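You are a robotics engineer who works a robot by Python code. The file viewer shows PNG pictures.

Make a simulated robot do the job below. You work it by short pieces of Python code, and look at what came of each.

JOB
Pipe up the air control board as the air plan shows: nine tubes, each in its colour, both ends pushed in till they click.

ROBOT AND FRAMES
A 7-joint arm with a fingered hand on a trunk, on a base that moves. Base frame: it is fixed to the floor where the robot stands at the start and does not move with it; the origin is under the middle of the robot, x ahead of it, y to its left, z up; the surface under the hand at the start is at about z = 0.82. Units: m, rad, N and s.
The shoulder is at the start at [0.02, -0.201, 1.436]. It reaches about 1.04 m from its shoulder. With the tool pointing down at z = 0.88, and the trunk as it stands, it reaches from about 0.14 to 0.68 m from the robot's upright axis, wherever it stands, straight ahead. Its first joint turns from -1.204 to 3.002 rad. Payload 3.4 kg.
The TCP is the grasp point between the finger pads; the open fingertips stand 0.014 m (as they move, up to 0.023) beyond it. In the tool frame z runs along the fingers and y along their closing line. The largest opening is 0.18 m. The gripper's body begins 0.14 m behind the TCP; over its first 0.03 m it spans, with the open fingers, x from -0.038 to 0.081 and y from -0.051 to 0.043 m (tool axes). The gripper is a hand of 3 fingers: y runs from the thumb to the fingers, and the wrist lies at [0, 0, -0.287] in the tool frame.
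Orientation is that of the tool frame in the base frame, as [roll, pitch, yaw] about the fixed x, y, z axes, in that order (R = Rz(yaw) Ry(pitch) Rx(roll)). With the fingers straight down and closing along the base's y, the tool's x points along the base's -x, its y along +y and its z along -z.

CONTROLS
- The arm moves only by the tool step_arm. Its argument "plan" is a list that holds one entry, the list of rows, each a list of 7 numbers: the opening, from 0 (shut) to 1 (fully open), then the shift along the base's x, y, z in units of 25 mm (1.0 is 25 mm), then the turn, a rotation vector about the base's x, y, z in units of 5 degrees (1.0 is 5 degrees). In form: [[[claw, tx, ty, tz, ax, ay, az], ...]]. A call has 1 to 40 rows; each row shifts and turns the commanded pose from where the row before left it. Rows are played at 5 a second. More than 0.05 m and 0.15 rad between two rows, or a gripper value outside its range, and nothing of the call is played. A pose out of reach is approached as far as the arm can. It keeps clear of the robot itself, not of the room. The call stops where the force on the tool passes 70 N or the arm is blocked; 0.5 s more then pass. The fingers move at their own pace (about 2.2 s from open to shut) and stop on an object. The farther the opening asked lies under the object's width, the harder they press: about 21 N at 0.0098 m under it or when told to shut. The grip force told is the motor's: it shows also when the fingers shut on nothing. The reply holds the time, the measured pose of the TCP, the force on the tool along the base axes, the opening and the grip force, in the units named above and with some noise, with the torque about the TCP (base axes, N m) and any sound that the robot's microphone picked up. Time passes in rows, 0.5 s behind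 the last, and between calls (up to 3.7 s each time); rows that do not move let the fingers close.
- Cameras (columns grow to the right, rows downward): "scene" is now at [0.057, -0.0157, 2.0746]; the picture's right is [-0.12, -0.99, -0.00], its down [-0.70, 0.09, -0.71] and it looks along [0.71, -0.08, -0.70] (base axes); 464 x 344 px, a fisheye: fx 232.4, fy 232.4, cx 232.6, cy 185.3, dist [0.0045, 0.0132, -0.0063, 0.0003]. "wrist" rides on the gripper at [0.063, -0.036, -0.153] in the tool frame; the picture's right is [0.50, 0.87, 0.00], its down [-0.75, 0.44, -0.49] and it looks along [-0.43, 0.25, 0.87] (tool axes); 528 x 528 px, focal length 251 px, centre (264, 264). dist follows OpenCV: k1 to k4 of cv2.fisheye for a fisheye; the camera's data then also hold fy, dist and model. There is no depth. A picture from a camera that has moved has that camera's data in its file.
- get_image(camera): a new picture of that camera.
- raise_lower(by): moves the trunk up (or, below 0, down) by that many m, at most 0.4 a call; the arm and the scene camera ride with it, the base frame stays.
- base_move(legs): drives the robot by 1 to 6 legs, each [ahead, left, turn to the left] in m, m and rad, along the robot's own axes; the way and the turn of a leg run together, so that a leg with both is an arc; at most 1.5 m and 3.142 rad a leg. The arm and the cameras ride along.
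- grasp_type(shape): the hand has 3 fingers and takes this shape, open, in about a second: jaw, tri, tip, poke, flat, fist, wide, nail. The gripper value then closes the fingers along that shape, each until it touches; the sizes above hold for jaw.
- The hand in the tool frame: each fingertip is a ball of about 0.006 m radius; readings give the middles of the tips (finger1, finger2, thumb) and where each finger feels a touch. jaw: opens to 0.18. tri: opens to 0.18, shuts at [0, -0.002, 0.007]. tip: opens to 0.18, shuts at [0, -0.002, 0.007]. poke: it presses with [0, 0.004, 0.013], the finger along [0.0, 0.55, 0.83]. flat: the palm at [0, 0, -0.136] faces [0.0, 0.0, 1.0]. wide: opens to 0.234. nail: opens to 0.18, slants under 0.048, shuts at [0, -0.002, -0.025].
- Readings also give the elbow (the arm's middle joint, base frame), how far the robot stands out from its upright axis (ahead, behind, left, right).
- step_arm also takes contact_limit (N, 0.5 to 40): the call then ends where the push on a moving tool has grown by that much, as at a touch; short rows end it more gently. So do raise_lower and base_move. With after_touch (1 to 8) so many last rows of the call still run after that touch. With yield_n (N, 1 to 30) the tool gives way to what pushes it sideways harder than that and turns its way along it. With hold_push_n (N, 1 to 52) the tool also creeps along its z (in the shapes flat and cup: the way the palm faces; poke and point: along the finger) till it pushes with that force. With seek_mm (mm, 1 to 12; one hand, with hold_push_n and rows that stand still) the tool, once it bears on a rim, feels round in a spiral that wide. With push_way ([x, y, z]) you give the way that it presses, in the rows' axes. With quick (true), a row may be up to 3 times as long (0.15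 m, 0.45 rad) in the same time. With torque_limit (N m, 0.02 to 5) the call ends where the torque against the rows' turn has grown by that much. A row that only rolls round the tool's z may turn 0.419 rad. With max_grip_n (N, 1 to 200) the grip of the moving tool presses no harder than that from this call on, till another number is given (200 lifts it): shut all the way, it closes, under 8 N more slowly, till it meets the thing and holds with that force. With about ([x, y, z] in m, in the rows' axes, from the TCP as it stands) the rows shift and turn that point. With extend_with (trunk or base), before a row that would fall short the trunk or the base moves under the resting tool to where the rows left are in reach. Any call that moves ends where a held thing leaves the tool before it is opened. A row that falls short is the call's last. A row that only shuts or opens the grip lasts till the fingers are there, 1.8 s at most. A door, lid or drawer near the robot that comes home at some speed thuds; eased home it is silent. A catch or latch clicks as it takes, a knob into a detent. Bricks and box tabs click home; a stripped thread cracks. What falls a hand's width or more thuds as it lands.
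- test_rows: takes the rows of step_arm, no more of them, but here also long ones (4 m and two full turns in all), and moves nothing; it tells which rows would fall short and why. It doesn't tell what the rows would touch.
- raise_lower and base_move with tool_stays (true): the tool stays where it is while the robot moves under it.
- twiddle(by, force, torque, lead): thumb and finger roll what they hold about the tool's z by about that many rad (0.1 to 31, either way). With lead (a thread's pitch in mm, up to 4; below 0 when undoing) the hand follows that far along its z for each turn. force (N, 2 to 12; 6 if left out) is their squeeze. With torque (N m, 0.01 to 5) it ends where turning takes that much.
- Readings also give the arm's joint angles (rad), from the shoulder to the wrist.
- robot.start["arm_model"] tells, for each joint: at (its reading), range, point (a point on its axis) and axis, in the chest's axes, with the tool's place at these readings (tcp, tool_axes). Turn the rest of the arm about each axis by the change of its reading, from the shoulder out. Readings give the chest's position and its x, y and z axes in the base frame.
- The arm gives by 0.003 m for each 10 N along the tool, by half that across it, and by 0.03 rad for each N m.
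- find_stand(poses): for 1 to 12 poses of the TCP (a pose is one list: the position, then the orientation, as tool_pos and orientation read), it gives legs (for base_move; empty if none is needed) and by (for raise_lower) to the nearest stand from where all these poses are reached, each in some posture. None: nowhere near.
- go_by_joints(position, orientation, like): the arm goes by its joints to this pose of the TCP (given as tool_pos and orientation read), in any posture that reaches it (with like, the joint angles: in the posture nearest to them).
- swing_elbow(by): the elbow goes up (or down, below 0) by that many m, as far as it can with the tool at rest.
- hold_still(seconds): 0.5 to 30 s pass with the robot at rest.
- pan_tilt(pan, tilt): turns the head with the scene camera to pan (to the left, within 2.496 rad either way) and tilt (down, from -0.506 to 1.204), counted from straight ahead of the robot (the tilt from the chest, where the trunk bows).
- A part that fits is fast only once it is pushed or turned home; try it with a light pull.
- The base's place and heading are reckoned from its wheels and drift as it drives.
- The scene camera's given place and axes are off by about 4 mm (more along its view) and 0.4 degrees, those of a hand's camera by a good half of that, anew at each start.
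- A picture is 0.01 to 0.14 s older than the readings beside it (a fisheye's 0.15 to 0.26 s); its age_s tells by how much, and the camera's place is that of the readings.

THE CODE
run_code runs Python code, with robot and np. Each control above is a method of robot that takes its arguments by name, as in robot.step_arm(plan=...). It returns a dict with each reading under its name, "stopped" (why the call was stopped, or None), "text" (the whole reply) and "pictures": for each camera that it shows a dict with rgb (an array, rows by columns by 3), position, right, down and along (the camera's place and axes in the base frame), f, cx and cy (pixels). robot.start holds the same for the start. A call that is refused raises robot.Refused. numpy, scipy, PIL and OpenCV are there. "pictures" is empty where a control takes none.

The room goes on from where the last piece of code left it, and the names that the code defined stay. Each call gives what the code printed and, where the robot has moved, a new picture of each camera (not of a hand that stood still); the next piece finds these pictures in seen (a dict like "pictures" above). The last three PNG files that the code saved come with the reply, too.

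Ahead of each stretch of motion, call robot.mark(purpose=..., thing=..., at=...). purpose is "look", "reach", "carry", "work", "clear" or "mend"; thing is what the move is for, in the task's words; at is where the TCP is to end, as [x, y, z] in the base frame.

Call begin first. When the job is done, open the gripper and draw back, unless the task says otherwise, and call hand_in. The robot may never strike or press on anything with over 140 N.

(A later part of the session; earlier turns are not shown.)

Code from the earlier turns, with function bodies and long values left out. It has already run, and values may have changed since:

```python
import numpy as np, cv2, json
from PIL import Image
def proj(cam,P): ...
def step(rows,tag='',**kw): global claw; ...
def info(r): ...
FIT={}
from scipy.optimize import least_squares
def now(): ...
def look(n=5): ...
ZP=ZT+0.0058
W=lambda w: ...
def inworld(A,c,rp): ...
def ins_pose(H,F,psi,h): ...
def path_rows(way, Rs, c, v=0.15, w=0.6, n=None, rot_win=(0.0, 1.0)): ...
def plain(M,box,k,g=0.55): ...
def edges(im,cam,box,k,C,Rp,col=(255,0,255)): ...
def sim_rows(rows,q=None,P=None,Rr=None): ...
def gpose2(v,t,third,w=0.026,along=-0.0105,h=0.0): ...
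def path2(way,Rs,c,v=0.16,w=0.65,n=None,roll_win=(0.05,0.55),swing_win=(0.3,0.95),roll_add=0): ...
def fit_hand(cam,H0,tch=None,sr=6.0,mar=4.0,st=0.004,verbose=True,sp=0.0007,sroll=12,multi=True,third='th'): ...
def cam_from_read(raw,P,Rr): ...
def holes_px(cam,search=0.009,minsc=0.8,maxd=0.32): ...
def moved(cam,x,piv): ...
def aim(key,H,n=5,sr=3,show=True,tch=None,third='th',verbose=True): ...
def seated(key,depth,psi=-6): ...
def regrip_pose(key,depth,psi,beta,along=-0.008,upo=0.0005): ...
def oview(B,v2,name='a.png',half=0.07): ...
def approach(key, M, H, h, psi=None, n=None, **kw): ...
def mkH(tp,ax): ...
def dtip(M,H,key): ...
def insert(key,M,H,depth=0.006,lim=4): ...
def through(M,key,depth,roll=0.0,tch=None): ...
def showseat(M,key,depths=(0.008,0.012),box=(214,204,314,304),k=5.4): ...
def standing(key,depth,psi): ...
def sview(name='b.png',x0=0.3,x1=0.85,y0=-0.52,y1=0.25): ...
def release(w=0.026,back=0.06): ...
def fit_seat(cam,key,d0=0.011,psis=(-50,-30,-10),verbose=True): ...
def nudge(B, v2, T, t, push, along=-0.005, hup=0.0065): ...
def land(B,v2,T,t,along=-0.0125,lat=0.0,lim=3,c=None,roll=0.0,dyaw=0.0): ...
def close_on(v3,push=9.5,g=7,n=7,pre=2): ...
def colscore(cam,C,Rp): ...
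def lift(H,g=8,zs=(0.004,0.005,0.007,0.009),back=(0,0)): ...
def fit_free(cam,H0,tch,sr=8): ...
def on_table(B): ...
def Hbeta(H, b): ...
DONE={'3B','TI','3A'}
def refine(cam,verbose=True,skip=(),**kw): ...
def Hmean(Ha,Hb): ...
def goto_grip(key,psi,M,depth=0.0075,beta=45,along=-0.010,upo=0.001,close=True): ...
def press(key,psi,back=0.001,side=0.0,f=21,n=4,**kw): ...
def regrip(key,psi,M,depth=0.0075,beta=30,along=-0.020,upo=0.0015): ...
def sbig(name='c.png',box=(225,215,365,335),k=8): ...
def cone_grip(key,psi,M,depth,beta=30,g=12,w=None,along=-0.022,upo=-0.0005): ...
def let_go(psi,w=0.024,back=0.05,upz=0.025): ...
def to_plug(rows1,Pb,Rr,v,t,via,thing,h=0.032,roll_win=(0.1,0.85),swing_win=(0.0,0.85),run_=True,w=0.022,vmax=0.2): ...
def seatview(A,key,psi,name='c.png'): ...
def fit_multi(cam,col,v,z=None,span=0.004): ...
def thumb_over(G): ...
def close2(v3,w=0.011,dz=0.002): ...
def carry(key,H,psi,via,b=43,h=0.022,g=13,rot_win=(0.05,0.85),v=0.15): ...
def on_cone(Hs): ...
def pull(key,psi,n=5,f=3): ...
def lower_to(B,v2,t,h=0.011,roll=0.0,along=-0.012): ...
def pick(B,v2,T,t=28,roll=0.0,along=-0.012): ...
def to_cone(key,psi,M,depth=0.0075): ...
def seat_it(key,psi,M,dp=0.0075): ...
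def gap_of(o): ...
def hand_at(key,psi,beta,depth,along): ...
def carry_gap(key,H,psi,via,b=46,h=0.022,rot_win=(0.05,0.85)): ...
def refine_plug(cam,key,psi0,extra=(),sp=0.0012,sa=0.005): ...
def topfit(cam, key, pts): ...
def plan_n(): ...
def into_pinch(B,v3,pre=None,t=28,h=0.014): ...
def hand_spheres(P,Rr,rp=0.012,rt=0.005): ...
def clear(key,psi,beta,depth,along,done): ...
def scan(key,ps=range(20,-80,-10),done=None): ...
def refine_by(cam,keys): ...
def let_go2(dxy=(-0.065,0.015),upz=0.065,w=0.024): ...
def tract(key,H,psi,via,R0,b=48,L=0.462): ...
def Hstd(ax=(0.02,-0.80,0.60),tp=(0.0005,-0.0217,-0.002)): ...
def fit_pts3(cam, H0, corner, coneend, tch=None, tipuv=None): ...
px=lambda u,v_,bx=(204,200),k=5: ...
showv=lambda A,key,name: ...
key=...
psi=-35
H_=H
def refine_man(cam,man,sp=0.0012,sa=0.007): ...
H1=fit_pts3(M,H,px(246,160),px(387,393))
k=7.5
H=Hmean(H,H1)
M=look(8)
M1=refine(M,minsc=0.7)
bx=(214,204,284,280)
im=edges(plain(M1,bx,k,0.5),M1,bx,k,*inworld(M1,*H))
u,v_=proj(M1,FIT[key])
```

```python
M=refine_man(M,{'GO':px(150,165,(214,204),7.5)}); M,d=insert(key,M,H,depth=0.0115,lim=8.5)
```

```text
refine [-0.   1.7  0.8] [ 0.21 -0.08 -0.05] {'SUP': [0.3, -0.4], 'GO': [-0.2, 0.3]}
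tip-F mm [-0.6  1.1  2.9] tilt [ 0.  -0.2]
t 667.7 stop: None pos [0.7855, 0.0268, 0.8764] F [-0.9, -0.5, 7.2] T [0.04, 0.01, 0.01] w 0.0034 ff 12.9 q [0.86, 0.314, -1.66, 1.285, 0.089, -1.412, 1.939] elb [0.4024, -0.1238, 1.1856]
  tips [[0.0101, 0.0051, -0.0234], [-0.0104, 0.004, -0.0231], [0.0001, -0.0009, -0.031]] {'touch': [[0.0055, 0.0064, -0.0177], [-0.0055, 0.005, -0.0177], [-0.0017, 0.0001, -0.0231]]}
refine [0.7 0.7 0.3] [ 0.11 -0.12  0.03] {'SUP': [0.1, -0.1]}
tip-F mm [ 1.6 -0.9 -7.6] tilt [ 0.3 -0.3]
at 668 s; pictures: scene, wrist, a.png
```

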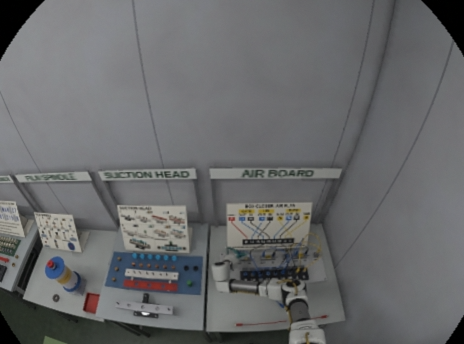

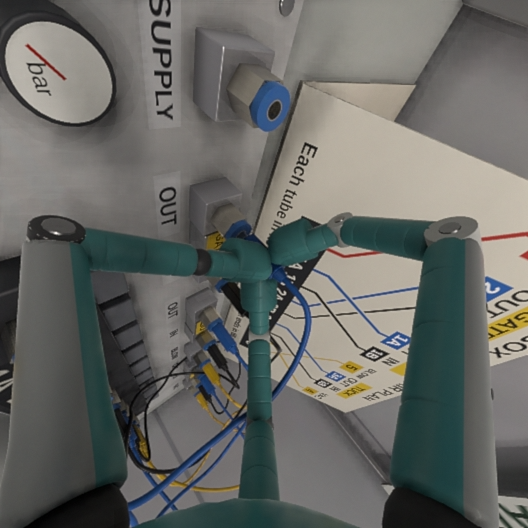

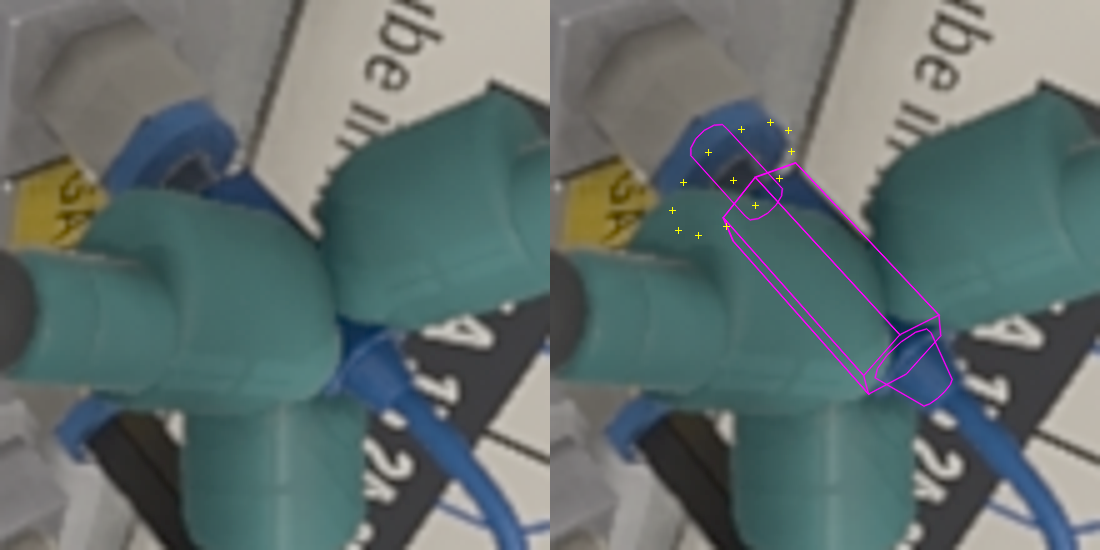

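```python
M=moved(M,np.array([-0.0008,0.0003,0.0006,0,0,0]),M['tool'][0]); M,dp=to_cone(key,psi,M)
```

```text
min wall gap elbow 0.312 wrist 0.590 err 0.0001 min|q6| 1.38 end q [ 0.93  0.36 -1.47  1.34  0.48 -1.38  1.75] elb [ 0.42 -0.14  1.22]
t 669.4 stop: None pos [0.782, 0.0295, 0.883] F [0.6, -0.8, -0.4] T [-0.02, -0.01, -0.03] w 0.0183 ff 0.0 q [0.92, 0.372, -1.487, 1.37, 0.468, -1.389, 1.777] elb [0.4166, -0.1437, 1.2114]
  tips [[0.0138, 0.0078, -0.0251], [-0.0138, 0.0079, -0.0248], [-0.0009, -0.0155, -0.0235]] {}
refine [1.  1.1 0.1] [ 0.21 -0.19 -0.  ] {'SUP': [0.1, -0.1]}
tips in plug frame [[-22.3, -13.9, -1.6], [-22.1, 13.7, -1.9], [-9.4, 0.8, 17.8]]
  touches in plug frame []
left [-0.2 -0.   1.1]
GO depth 5.1 mm psi -30 tilt [ 2.9 -2.1] e 0.39
at 670 s; pictures: scene, wrist, a.png
```

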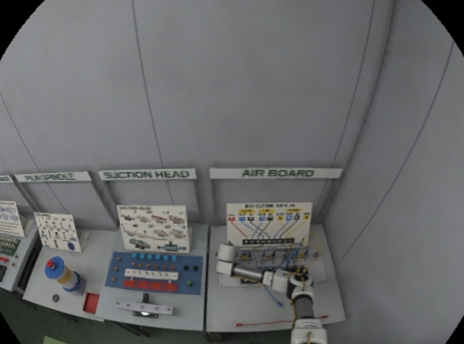

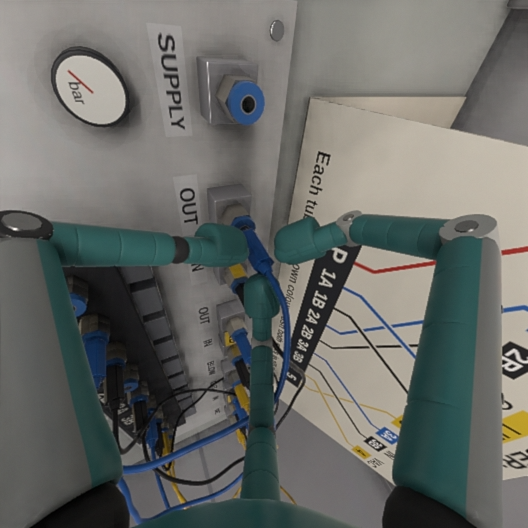

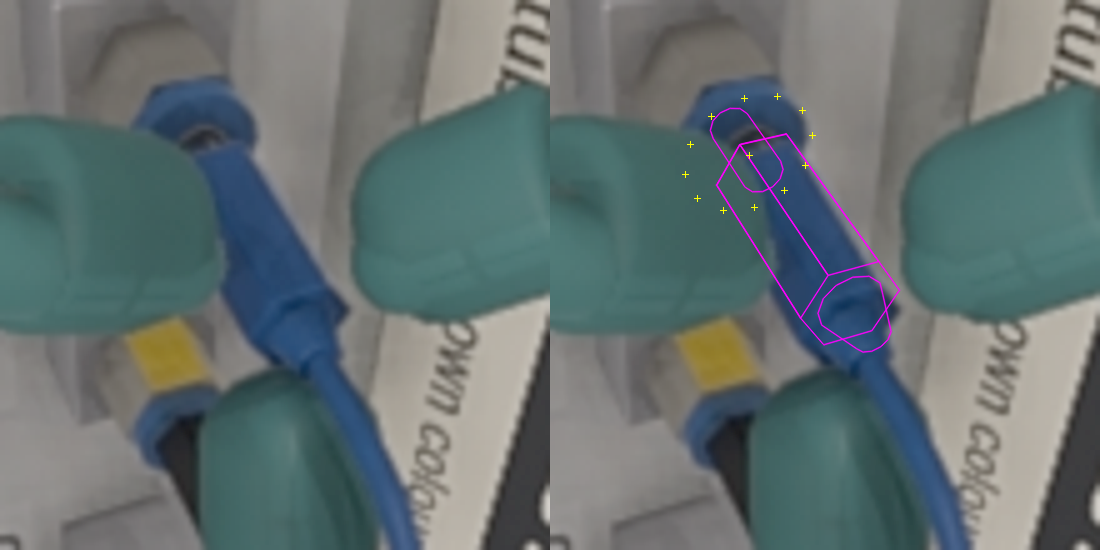

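```python
M,heard=seat_it(key,psi,M,dp=0.0064); print(heard)
```

```text
t 672.2 stop: None pos [0.7811, 0.0306, 0.8846] F [-0.6, 0.9, 1.1] T [0.02, -0.01, 0.0] w 0.0017 ff 8.5 q [0.922, 0.372, -1.484, 1.372, 0.469, -1.393, 1.775] elb [0.4168, -0.143, 1.2109]
  tips [[0.007, 0.0041, -0.0245], [-0.0098, 0.0047, -0.0254], [0.0001, -0.0052, -0.026]] {'mean force': [-0.53, 0.29, 1.48], 'touch': [[0.0021, 0.004, -0.0192], [-0.0037, 0.0071, -0.0188], [0.002, -0.0037, -0.0187]]}
refine [1.5 1.3 0.2] [ 0.26 -0.27 -0.02] {'SUP': [0.1, -0.1]}
tips in plug frame [[-21.0, -7.2, 1.6], [-22.0, 9.6, 1.5], [-17.6, -0.3, 10.4]]
  touches in plug frame [[-16.3, -2.3, -1.0], [-17.5, 3.5, -3.9], [-12.0, -2.2, 5.5]]
finger sep 16.8 along -21.5 ok True
pair lateral 1.2 up 1.5
t 673.7 stop: None pos [0.7831, 0.0314, 0.8757] F [-3.2, 1.5, 17.4] T [0.02, 0.11, -0.02] w 0.0037 ff 11.8 q [0.911, 0.349, -1.489, 1.326, 0.456, -1.37, 1.773] elb [0.4173, -0.1383, 1.2098]
  tips [[0.0071, 0.0048, -0.0253], [-0.01, 0.0071, -0.025], [0.0, -0.0031, -0.0278]] {'mean force': [-1.53, 0.43, 12.1], 'touch': [[0.0019, 0.0061, -0.02], [-0.005, 0.0067, -0.0198], [-0.0016, -0.0013, -0.0205]], 'heard': 'snap'}
side force along heading -1.5, across -0.5
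refine [ 0.4  0.9 -0.1] [ 0.15 -0.07  0.03] {'SUP': [0.0, -0.1]}
tips in plug frame [[-19.1, -9.9, 2.0], [-20.1, 7.2, -0.2], [-17.3, -2.8, 10.0]]
  touches in plug frame [[-15.2, -4.7, -1.8], [-15.4, 2.2, -2.5], [-11.9, -1.2, 4.8]]
snap
at 674 s; pictures: scene, wrist, a.png
```

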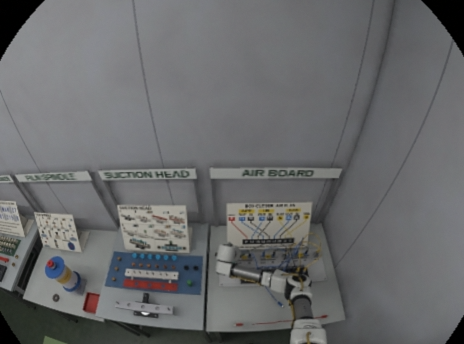

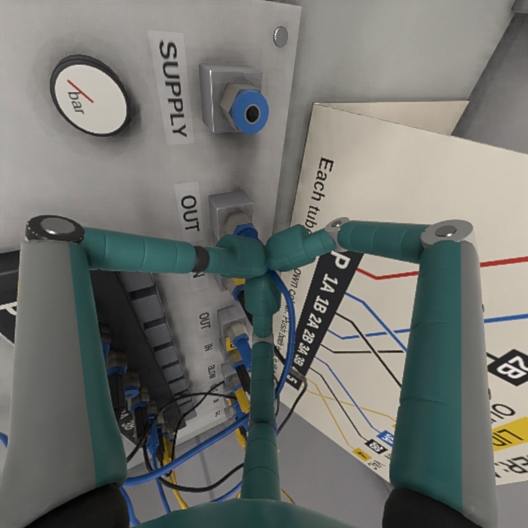

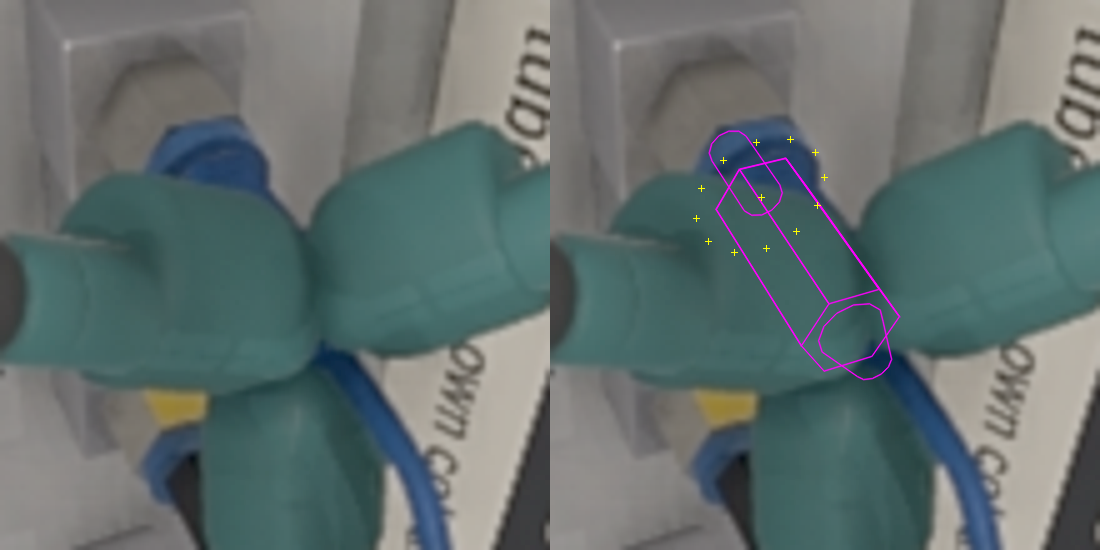

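```python
M,Hs=pull(key,psi,n=4)
rows1,Pb,Rr=let_go(psi,back=0.06,upz=0.05); r=step(rows1); info(r)
A=refine(look(6),minsc=0.7); showv(A,key,'c.png'); S=sview()
Image.fromarray(cv2.resize(A['rgb'],None,fx=2,fy=2,interpolation=cv2.INTER_CUBIC)).save('a.png')
```

```text
t 675.0 stop: None pos [0.7818, 0.0293, 0.8852] F [-0.2, 0.5, -0.5] T [-0.01, -0.01, 0.02] w 0.0 ff 5.6 q [0.915, 0.365, -1.475, 1.368, 0.459, -1.403, 1.77] elb [0.4174, -0.1406, 1.2106]
  tips [[0.0062, 0.0026, -0.0239], [-0.0075, 0.0014, -0.0247], [0.0008, -0.0029, -0.0273]] {'mean force': [-1.0, 0.28, 4.56]}
refine [0.7 1.2 0. ] [ 0.22 -0.14  0.02] {'SUP': [0.1, -0.1]}
tips in plug frame [[-25.2, -7.1, 2.6], [-25.3, 6.6, 4.0], [-25.4, -1.7, 9.0]]
  touches in plug frame []
t 677.6 stop: None pos [0.732, 0.0659, 0.9368] F [0.9, 0.2, 1.0] T [0.01, -0.03, 0.02] w 0.0237 ff 0.0 q [0.913, 0.393, -1.449, 1.625, 0.454, -1.62, 1.847] elb [0.4105, -0.1535, 1.2128]
  tips [[0.0158, 0.0086, -0.0235], [-0.016, 0.0093, -0.0244], [-0.0004, -0.0185, -0.0251]] {}
refine [0.1 1.1 1.1] [ 0.18 -0.01  0.07] {'P': [-0.1, 0.2], 'SUP': [0.2, -0.2]}
at 678 s; pictures: scene, wrist, c.png, b.png, a.png
```

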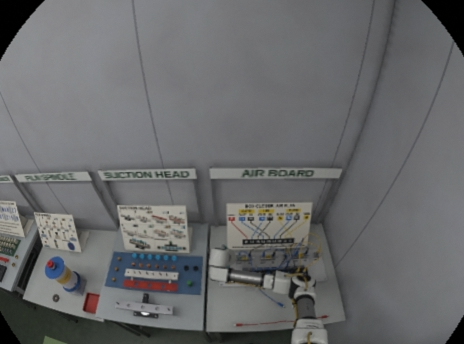

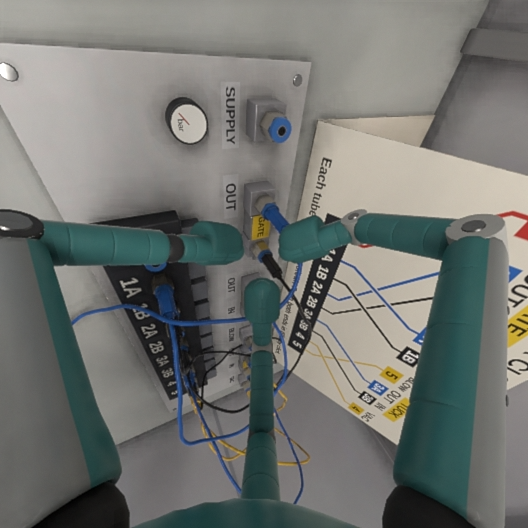

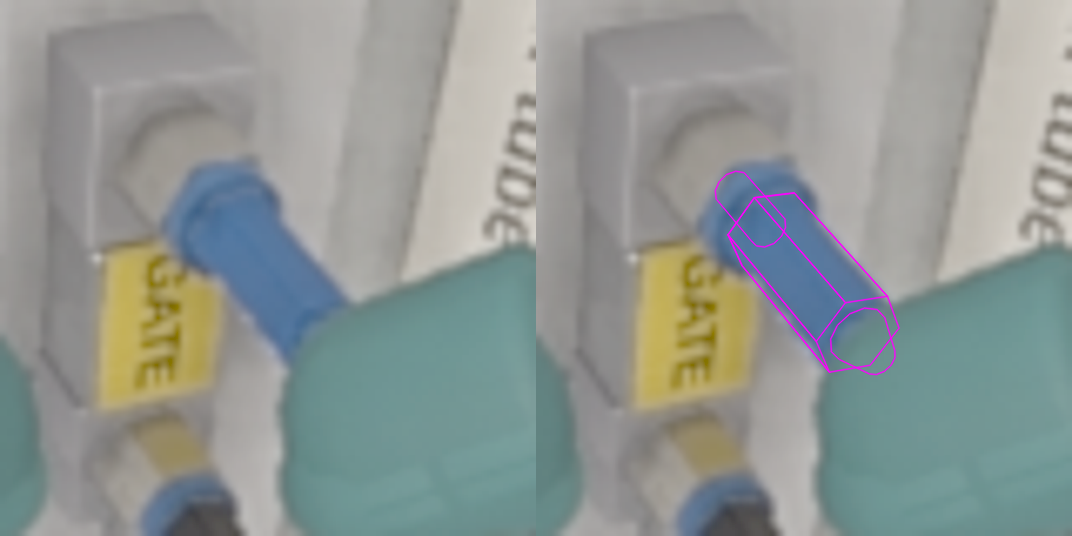

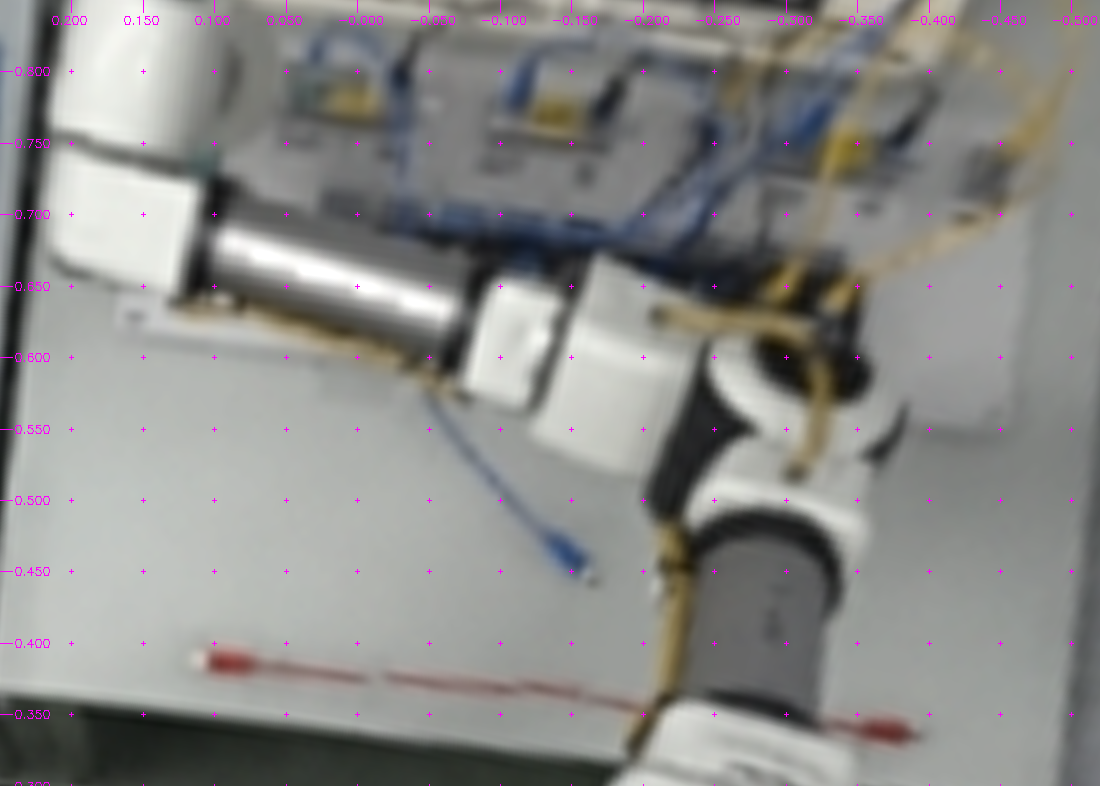

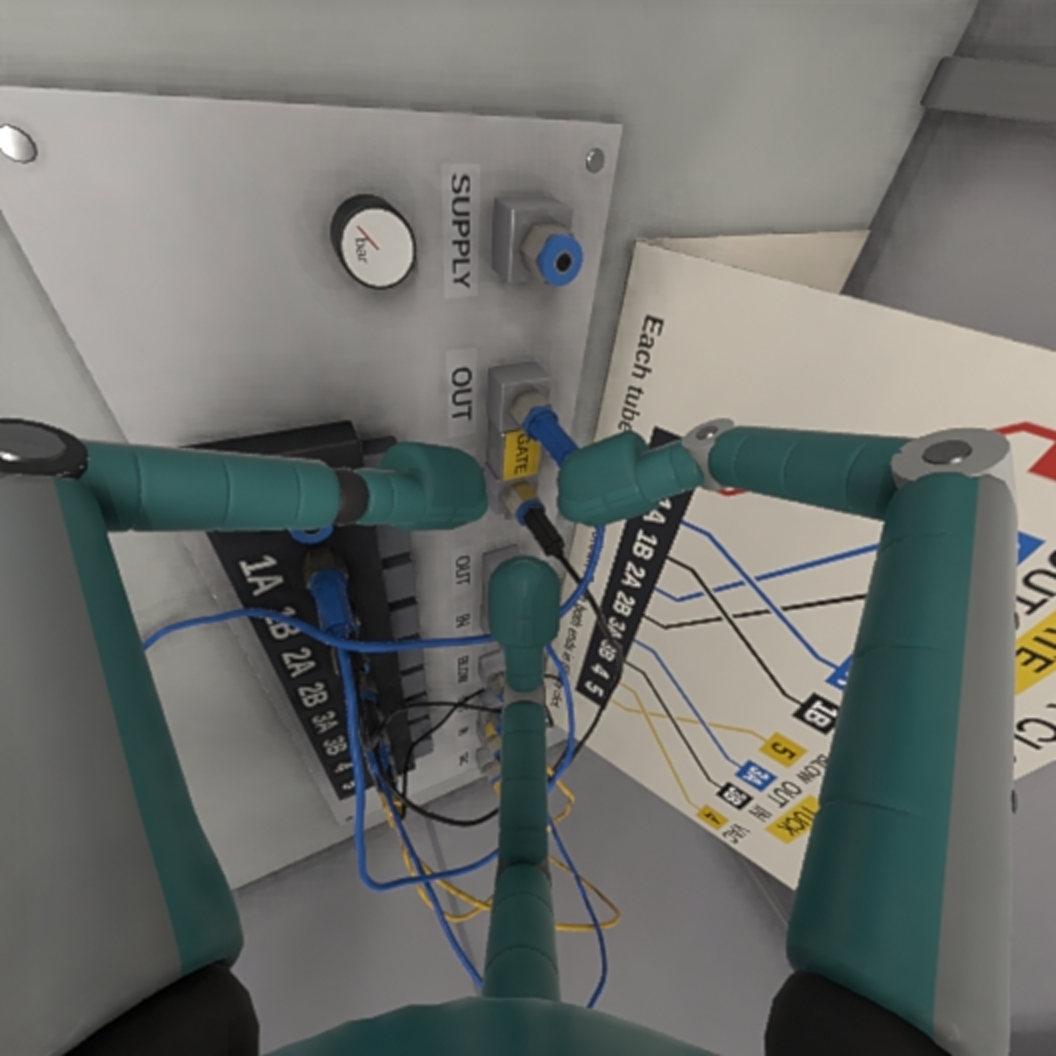

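```python
Pb,Rr=now(); v=np.array([0.4595,-0.148,np.radians(-132),ZP])
Pg,Rg=gpose2(v,28,'th',0.022,along=-0.0125,h=0.032); via=[np.array([0.62,0.10,1.02]),np.array([0.44,-0.02,1.02])]
rows2=path2([Pb]+via+[Pg+[0,0,0.06],Pg],[Rr,Rg],W(0.022),v=0.2,w=0.7,roll_win=(0.15,0.85),swing_win=(0.1,0.85)); g=gap_of(sim_rows(rows2)); print(g)
if g>0.04: A_,B,v2,T=to_plug([],Pb,Rr,v,28,via,'free plug of the blue tube',roll_win=(0.15,0.85),swing_win=(0.1,0.85))
```

```text
min wall gap elbow 0.135 wrist 0.413 err 0.0001 min|q6| 1.64 end q [ 0.85  0.86 -1.59  1.86  1.06 -1.66  0.27] elb [ 0.33 -0.3   1.25]
0.13540777717093083
0 21
min wall gap elbow 0.135 wrist 0.413 err 0.0001 min|q6| 1.64 end q [ 0.85  0.86 -1.59  1.86  1.06 -1.66  0.27] elb [ 0.33 -0.3   1.25]
every row is in reach
t 682.3 stop: None pos [0.4547, -0.1565, 0.8358] F [0.9, 0.3, 0.2] T [-0.04, -0.02, 0.0] w 0.022 ff 0.0 q [1.033, 0.852, -1.831, 1.874, 1.143, -1.546, 0.34] elb [0.354, -0.3024, 1.2836]
  tips [[0.0143, 0.0088, -0.0246], [-0.0144, 0.0092, -0.0254], [-0.0005, -0.0167, -0.0257]] {}
plug [ 0.4599 -0.1473] -131.3 e 0.39 tips(al,lat,up) mm [[-10.0, -13.4, 28.2], [-10.5, 15.3, 28.7], [12.1, 1.2, 41.1]]
at 682 s; pictures: scene, wrist, b.png, a.png
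```

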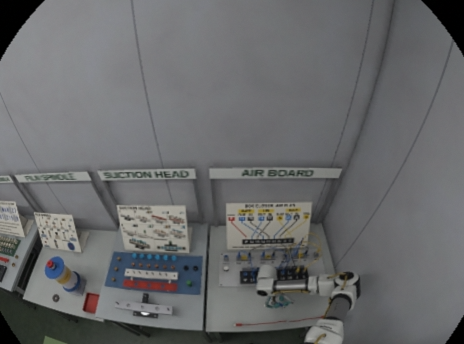

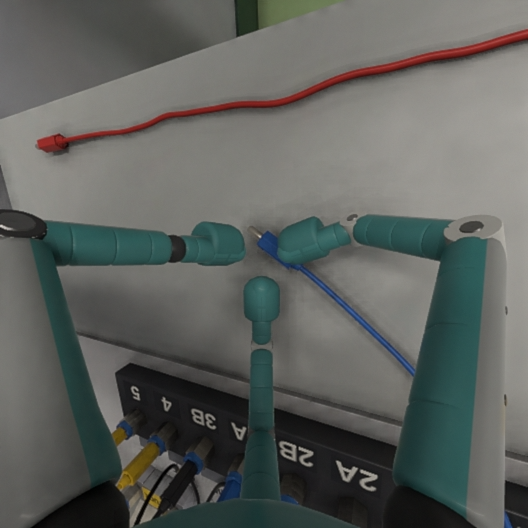

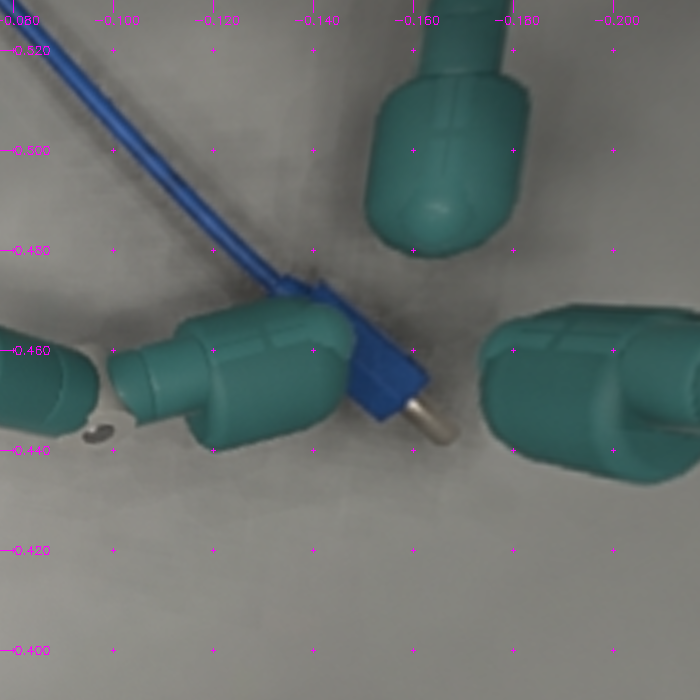

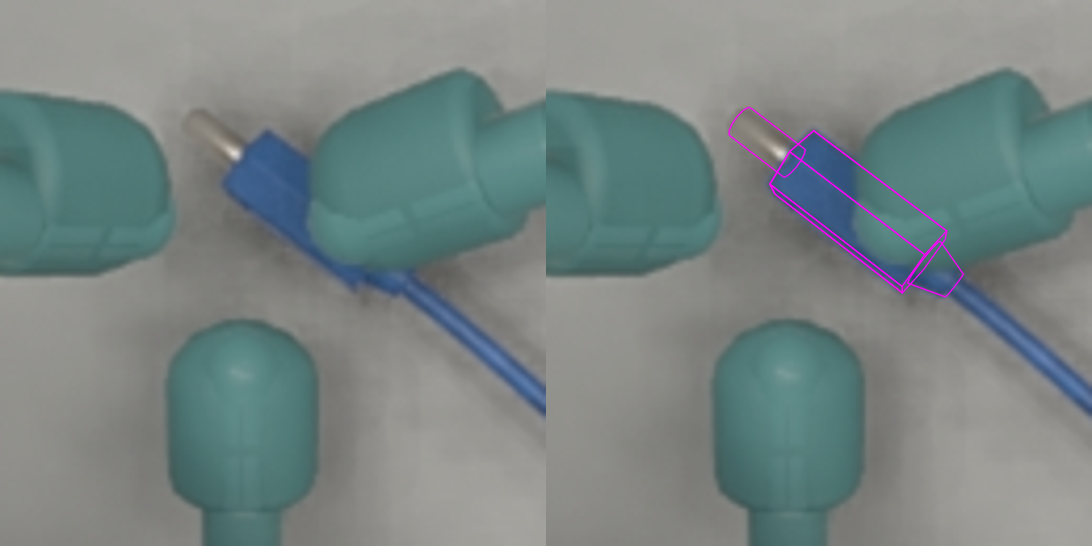

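```python
G,H,v4,T4=pick(B,v2,T,28)
print(thumb_over(G), H)
```

```text
t 684.9 stop: stopped in row 11: the force on the tool changed by as much as was asked; the commanded pose now lies on the row's line, as far along as the tool got pos [0.4546, -0.1548, 0.8112] F [0.0, 0.2, 1.3] T [0.01, 0.01, 0.01] w 0.0222 ff 0.0 q [0.995, 0.812, -1.84, 1.805, 1.117, -1.513, 0.326] elb [0.3543, -0.2883, 1.2687]
  tips [[0.0143, 0.0088, -0.0246], [-0.0147, 0.0075, -0.0247], [-0.0005, -0.0167, -0.0257]] {'touch': [[0.0207, 0.0157, -0.0192], [-0.0203, 0.0162, -0.0196], None], 'stopped in row 11': "the force on the tool changed by as much as was asked; the commanded pose now lies on the row's line, as far along as the tool got"}
plug [ 0.4601 -0.148 ] -131.6 e 0.48 tips(al,lat,up) mm [[-11.9, -15.6, 2.7], [-10.8, 13.4, 3.4], [10.1, -0.8, 15.7]]
dz -0.6
plug [ 0.46   -0.1477] -131.5 e 0.47 tips(al,lat,up) mm [[-11.8, -15.3, 2.1], [-10.7, 13.7, 2.9], [10.2, -0.5, 15.1]]
t 686.1 stop: None pos [0.4552, -0.1536, 0.8099] F [0.4, -0.1, 6.8] T [-0.01, 0.0, -0.03] w 0.0144 ff 9.1 q [0.993, 0.808, -1.84, 1.799, 1.117, -1.513, 0.325] elb [0.3577, -0.292, 1.2651]
  tips [[0.0118, 0.0056, -0.0257], [-0.0113, 0.0046, -0.0248], [-0.0001, -0.0089, -0.0279]] {'mean force': [-0.13, -0.46, 5.23], 'touch': [[0.0062, 0.0068, -0.02], [-0.0054, 0.0071, -0.0211], [0.0007, -0.0086, -0.0207]]}
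  tips [[-9.8, -12.0, 4.7], [-8.6, 11.2, 4.5], [1.9, -0.1, 13.5]] touch [[-8.2, -6.3, -0.9], [-9.0, 5.3, 0.0], [5.0, -0.8, 7.0]]
thumb touch above fingers mm [7.9 7. ]
thumb touch above fingers mm [7.9 7. ]
[7.90343457 7.04160727] (array([-0.00012993, -0.00084129, -0.01685903]), array([[ 7.69001328e-04, -9.99995468e-01, -2.91065090e-03],
       [-8.81544446e-01,  6.96214270e-04, -4.72100523e-01],
       [ 4.72100410e-01,  2.92891461e-03, -8.81539916e-01]]))
at 686 s; pictures: scene, wrist, a.png
```

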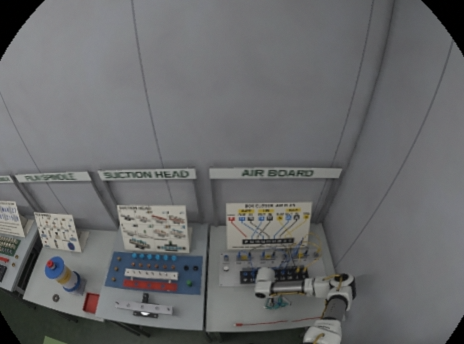

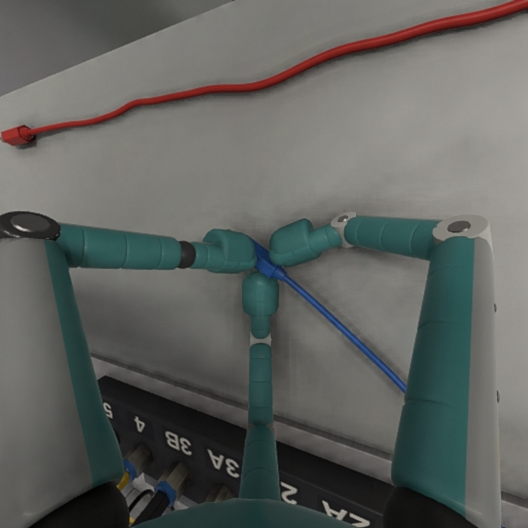

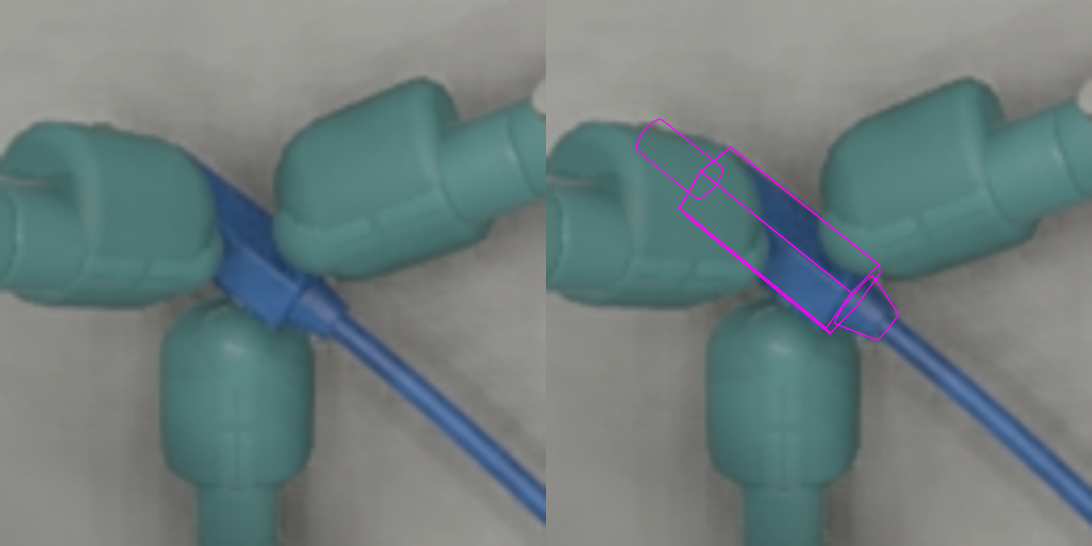

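```python
key='2A'
robot.mark(purpose='carry',thing='blue tube, second end to port 2A',at=[0.62,-0.10,0.89])
G,H=lift(H,g=9,zs=(0.004,0.007,0.010,0.013,0.014),back=(0.008,0.008))
H=fit_hand(G,Hstd(),sr=3,multi=False)
print(H)
import inspect
scan('2A')
```

```text
t 687.6 stop: None pos [0.4653, -0.1483, 0.8564] F [0.0, -0.6, 0.1] T [-0.02, 0.01, -0.02] w 0.0112 ff 9.1 q [1.051, 0.843, -1.798, 1.895, 1.166, -1.599, 0.342] elb [0.3557, -0.3028, 1.2887]
  tips [[0.011, 0.0043, -0.0257], [-0.0109, 0.0035, -0.0255], [-0.0003, -0.0075, -0.0293]] {'touch': [[0.0058, 0.0053, -0.0208], [-0.0063, 0.0051, -0.0204], [0.0016, -0.0055, -0.0207]]}
shift [ 1.4 -0.2 -0. ] rot [ 7.4  8.1 -3.6] e 0.46 axis [ 0.054 -0.803  0.593] beta 53.6 tip [  1.5 -22.9  -0.8] touch [[-8.3, -6.2, 0.1], [-8.6, 5.8, -1.6], [0.2, -0.8, 5.8]]
shift [ 1.6 -0.2 -0.3] rot [ 7.1  0.  -1.7] e 0.46 axis [ 0.05  -0.798  0.601] beta 53.1 tip [  1.5 -22.8  -0.8] touch [[-8.3, -6.1, -0.2], [-8.5, 5.9, -1.8], [0.2, -0.7, 5.6]]
(array([ 0.00016616, -0.00210633, -0.01635981]), array([[ 0.04978341, -0.99110618,  0.12341051],
       [-0.79787873, -0.11378982, -0.59198092],
       [ 0.60075881, -0.06899579, -0.79644738]]))
20  10.8 1B/f1    tube   7.6 2B/f2    |   8.6 1B/f1    tube   1.9 1B/f1   
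10   7.5 1B/f1    tube   0.7 2B/f2    |   6.2 1B/f1    tube  -5.3 1B/f1   
0   5.6 1B/f1    tube  -6.5 1B/f1    |   5.5 1B/f1    tube  -5.6 1B/f1   
-10   5.2 2B/f2    tube  -8.1 2B/f2    |   5.5 2B/f2    tube  -3.5 2B/f2   
-20   6.6 2B/f2    tube  -1.5 2B/f2    |   5.6 2B/f2    tube  -7.1 2B/f2   
-30   9.6 2B/f2    tube   5.4 1B/f1    |   7.6 2B/f2    tube  -0.4 2B/f2   
-40  12.9 2B/f2    tube  12.7 1B/f1    |  10.8 2B/f2    tube   7.0 2B/f2   
-50  14.9 1B/th    tube  17.8 2B/f2    |  14.4 2B/f2    tube  14.1 2B/f2   
-60   9.5 1B/th    tube  14.6 1B/th    |   9.4 1B/th    tube  14.1 1B/th   
-70   2.4 1B/th    tube   9.8 1B/th    |   3.8 1B/th    tube   8.5 1B/th
at 688 s; pictures: scene, wrist, a.png
```

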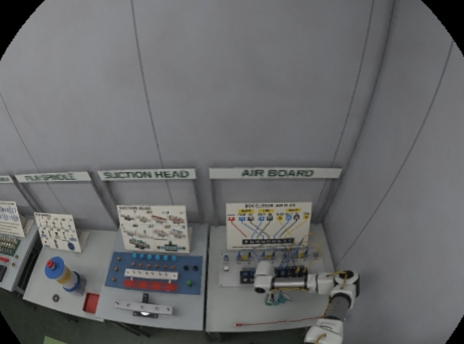

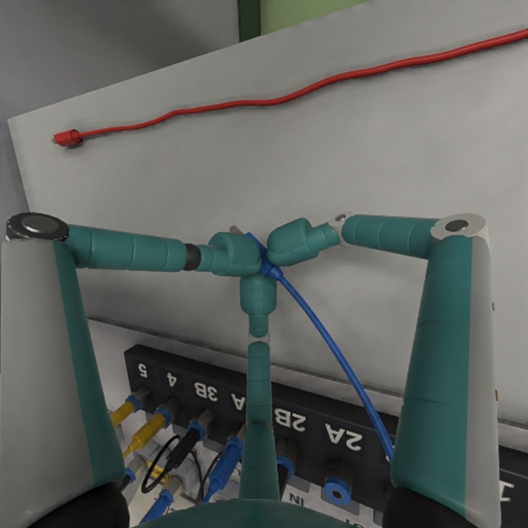

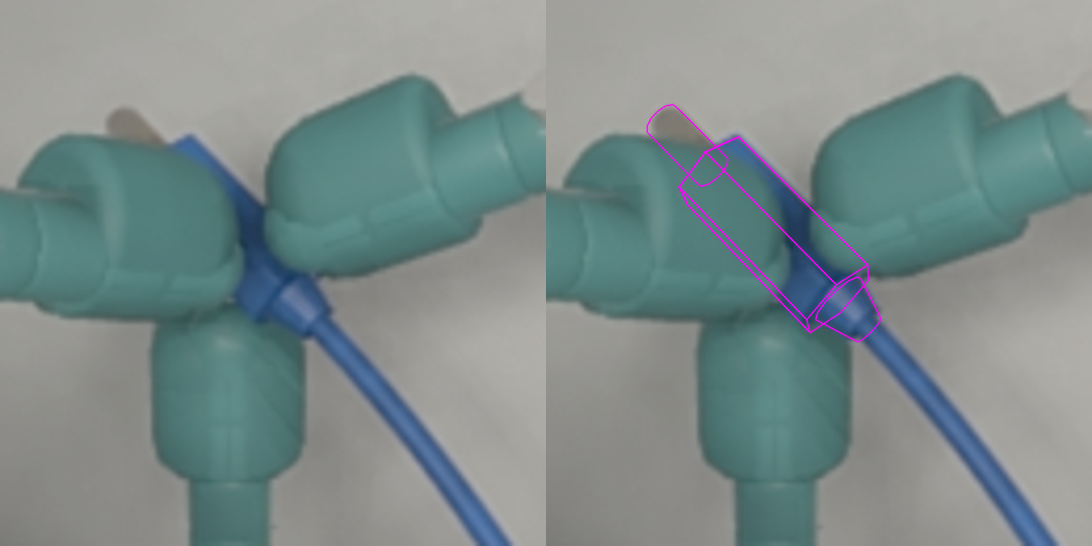

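```python
print(now())
sbig()
```

```text
(array([ 0.46410441, -0.14727149,  0.85652952]), array([[-0.74764475,  0.58594676, -0.31255995],
       [ 0.66409523,  0.65809744, -0.35480315],
       [-0.00220086, -0.47283629, -0.88114755]]))
at 688 s; pictures: c.png
```

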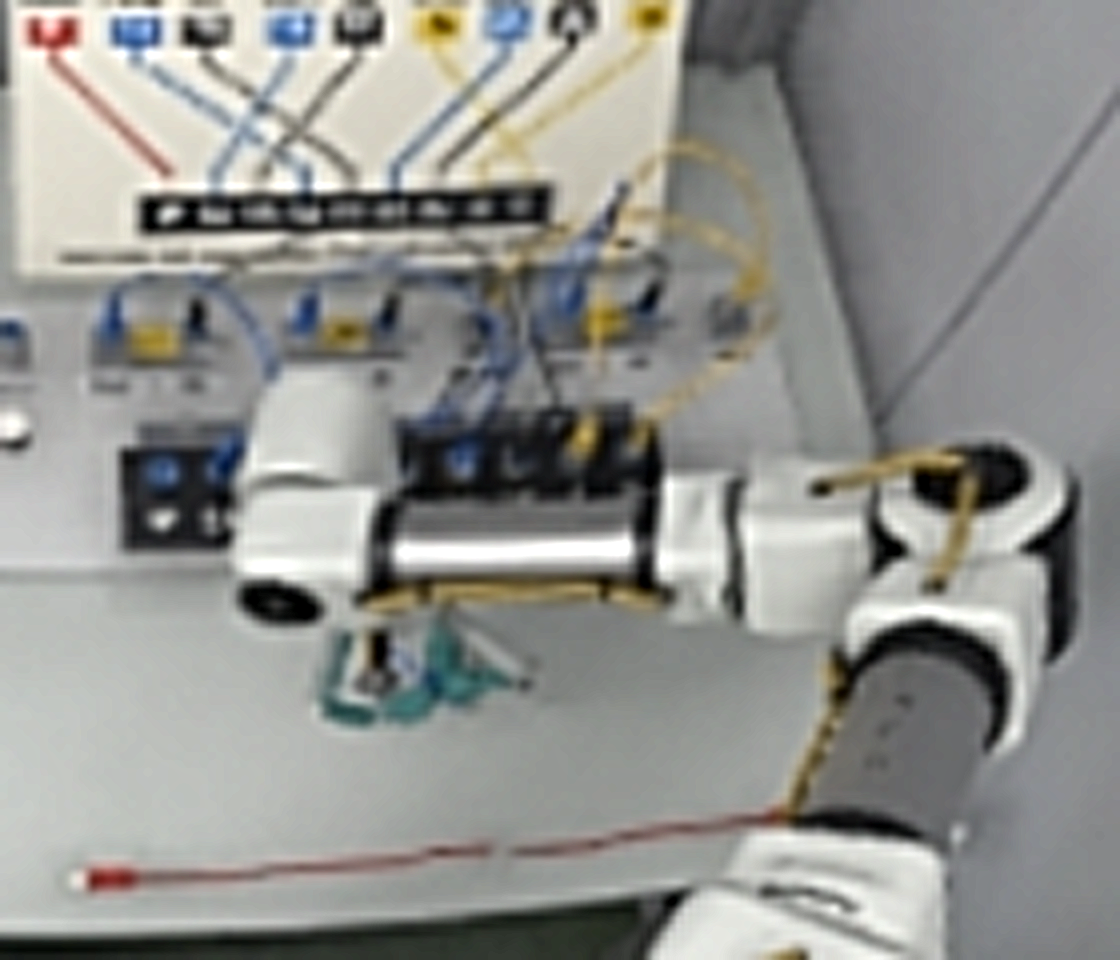

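```python
def carry2(key,H,psi,via,b=47,h=0.013,g=13,rot_win=(0.1,0.8),v=0.15,end=(-0.008,0.004,0),pre=(-0.05,0.025,0.02),run_=True):
    Hp=Hbeta(H,b); Pi,Ri=ins_pose(Hp,FIT[key],psi,h); Pi=Pi+end; P,Rr=now()
    rows=path_rows([P]+via+[Pi+pre,Pi],[Rr,Ri],0,v=v,w=0.55,rot_win=rot_win); print(len(rows),np.round(Pi,3)); gp=gap_of(sim_rows(rows)); print('gap',gp)
    t_=robot.test_rows(plan=[rows])['text']; print(t_[:300].split('\n')[0])
    if not run_ or not t_.startswith('every row'): return rows,H
    r=step(rows,max_grip_n=g); info(r); M,H,F,d=aim(key,Hp,sr=6); return M,H
psi=-48
rows,_=carry2(key,H,psi,[np.array([0.48,-0.13,0.93]),np.array([0.53,-0.09,0.95])],b=49,run_=False)
P,Rr=now(); Q=P+np.cumsum(np.array(rows)[:,1:4],0)*0.025; print(np.round(Q,3))
```

```text
32 [ 0.646 -0.114  0.897]
min wall gap elbow 0.098 wrist 0.417 err 0.0001 min|q6| 1.54 end q [ 0.78  0.73 -1.69  1.82  0.05 -1.63  2.14] elb [ 0.33 -0.27  1.21]
gap 0.09809078418527557
every row is in reach
[[ 0.465 -0.146  0.86 ]
 [ 0.466 -0.145  0.865]
 [ 0.468 -0.144  0.87 ]
 [ 0.469 -0.142  0.875]
 [ 0.471 -0.14   0.881]
 [ 0.474 -0.138  0.886]
 [ 0.477 -0.135  0.892]
 [ 0.481 -0.132  0.898]
 [ 0.486 -0.129  0.904]
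 [ 0.491 -0.126  0.909]
 [ 0.497 -0.122  0.914]
 [ 0.503 -0.118  0.919]
 [ 0.511 -0.115  0.922]
 [ 0.519 -0.111  0.925]
 [ 0.527 -0.108  0.927]
 [ 0.536 -0.105  0.928]
 [ 0.545 -0.103  0.928]
 [ 0.554 -0.101  0.927]
 [ 0.563 -0.1    0.926]
 [ 0.571 -0.099  0.924]
 [ 0.58  -0.099  0.922]
 [ 0.588 -0.099  0.919]
 [ 0.596 -0.1    0.917]
 [ 0.603 -0.1    0.914]
 [ 0.61  -0.102  0.911]
 [ 0.617 -0.103  0.909]
 [ 0.623 -0.105  0.906]
 [ 0.629 -0.107  0.904]
 [ 0.634 -0.109  0.902]
 [ 0.638 -0.11   0.9  ]
 [ 0.642 -0.112  0.898]
 [ 0.646 -0.114  0.897]]
at 688 s; pictures: scene, wrist
```

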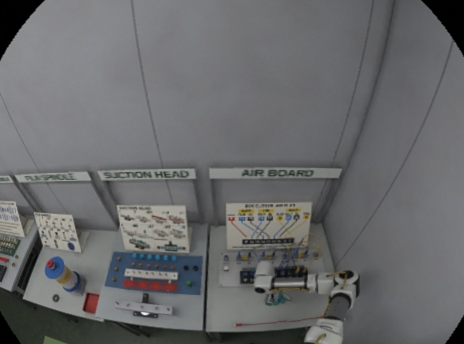

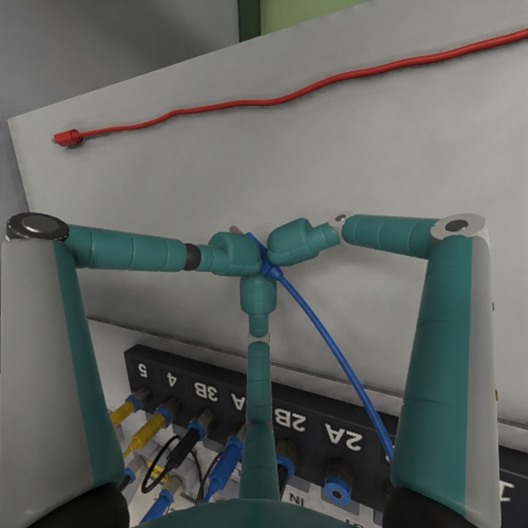

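```python
M,H=carry2(key,H,psi,[np.array([0.48,-0.13,0.93]),np.array([0.53,-0.09,0.95])],b=49)
```

```text
32 [ 0.646 -0.114  0.897]
min wall gap elbow 0.098 wrist 0.417 err 0.0001 min|q6| 1.54 end q [ 0.78  0.73 -1.69  1.82  0.05 -1.63  2.14] elb [ 0.33 -0.27  1.21]
gap 0.09809078418527557
every row is in reach
t 694.9 stop: None pos [0.644, -0.111, 0.897] F [-0.7, 1.0, -0.2] T [0.03, -0.05, 0.04] w 0.0074 ff 12.6 q [0.766, 0.726, -1.686, 1.834, 0.031, -1.649, 2.138] elb [0.3307, -0.2673, 1.2093]
  tips [[0.0112, 0.004, -0.0233], [-0.011, 0.0041, -0.0238], [-0.0001, -0.0034, -0.0296]] {'touch': [[0.0058, 0.0049, -0.0184], [-0.0062, 0.0051, -0.0187], [-0.001, -0.0017, -0.0236]]}
refine [0.3 0.1 0.1] [-0.   -0.06  0.03] {'2A': [0.0, -0.0]}
shift [ 1.  -0.2 -0.2] rot [-5.2 -1.5  1.2] e 0.66 axis [ 0.031 -0.772  0.635] beta 50.6 tip [  1.2 -22.3   1.4] touch [[-7.6, -5.7, -1.8], [-8.3, 6.3, -2.1], [-6.0, 1.4, 6.2]]
tip-F mm [-9.3  6.9 12. ] axis tilt deg [-1.6  0.3]
at 695 s; pictures: scene, wrist, a.png
```

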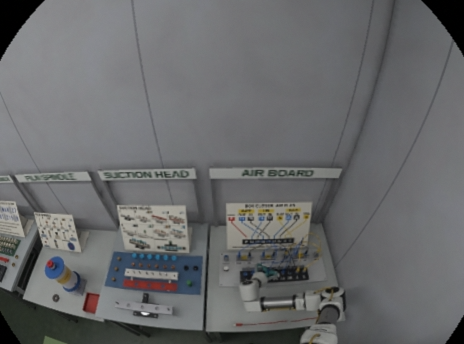

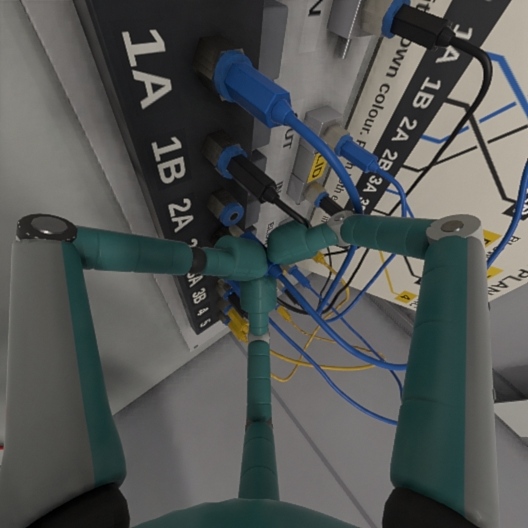

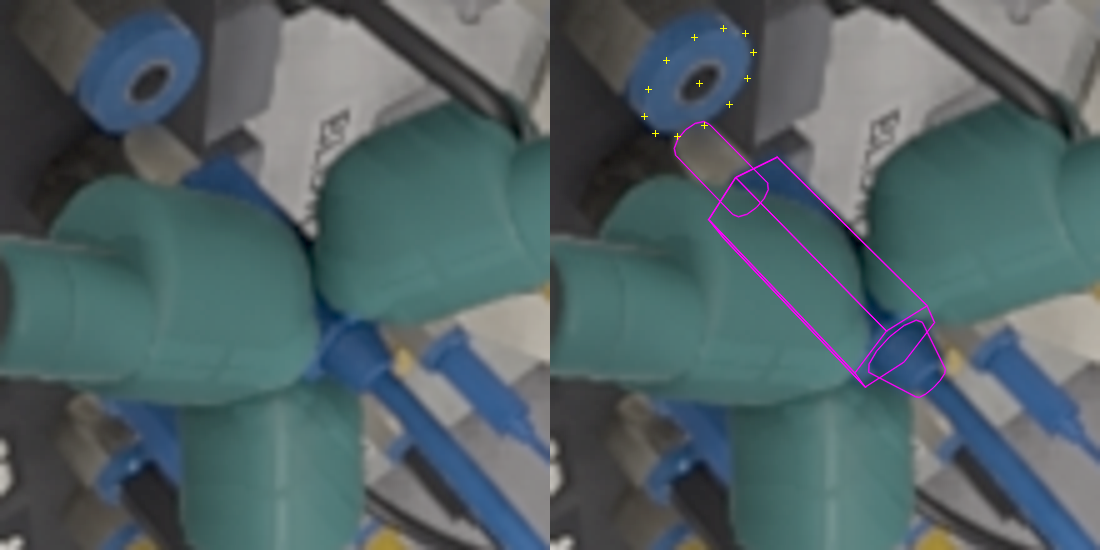

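```python
r=approach(key,M,H,0.004,n=3); H_=H; M,H,F,d=aim(key,H,sr=2,n=8); dtip(M,H_,key)
```

```text
t 696.2 stop: None pos [0.6525, -0.1208, 0.8896] F [-1.2, 1.8, 0.8] T [0.03, -0.04, 0.02] w 0.0072 ff 13.1 q [0.777, 0.726, -1.707, 1.791, 0.019, -1.611, 2.162] elb [0.3326, -0.2646, 1.2102]
  tips [[0.0112, 0.004, -0.0233], [-0.011, 0.0041, -0.0238], [-0.0001, -0.0034, -0.0296]] {'touch': [[0.006, 0.0049, -0.019], [-0.0055, 0.0052, -0.0188], [-0.0018, -0.0018, -0.0223]]}
refine [-0.3 -0.7  0.8] [-0.18 -0.02 -0.09] {'2A': [0.0, 0.2]}
shift [ 0.6  0.1 -0.7] rot [2.  1.4 1.2] e 0.66 axis [ 0.009 -0.757  0.653] beta 49.2 tip [  0.5 -21.9   2.8] touch [[-8.6, -5.8, -0.6], [-8.8, 5.6, -1.7], [-5.8, 2.4, 5.7]]
tip-F mm [ 1.2 -2.3  3.3] axis tilt deg [-0.3 -1.8]
tip-F mm [ 0.6 -0.9  3.9] tilt [-0.5  0.1]
at 696 s; pictures: scene, wrist, a.png
```

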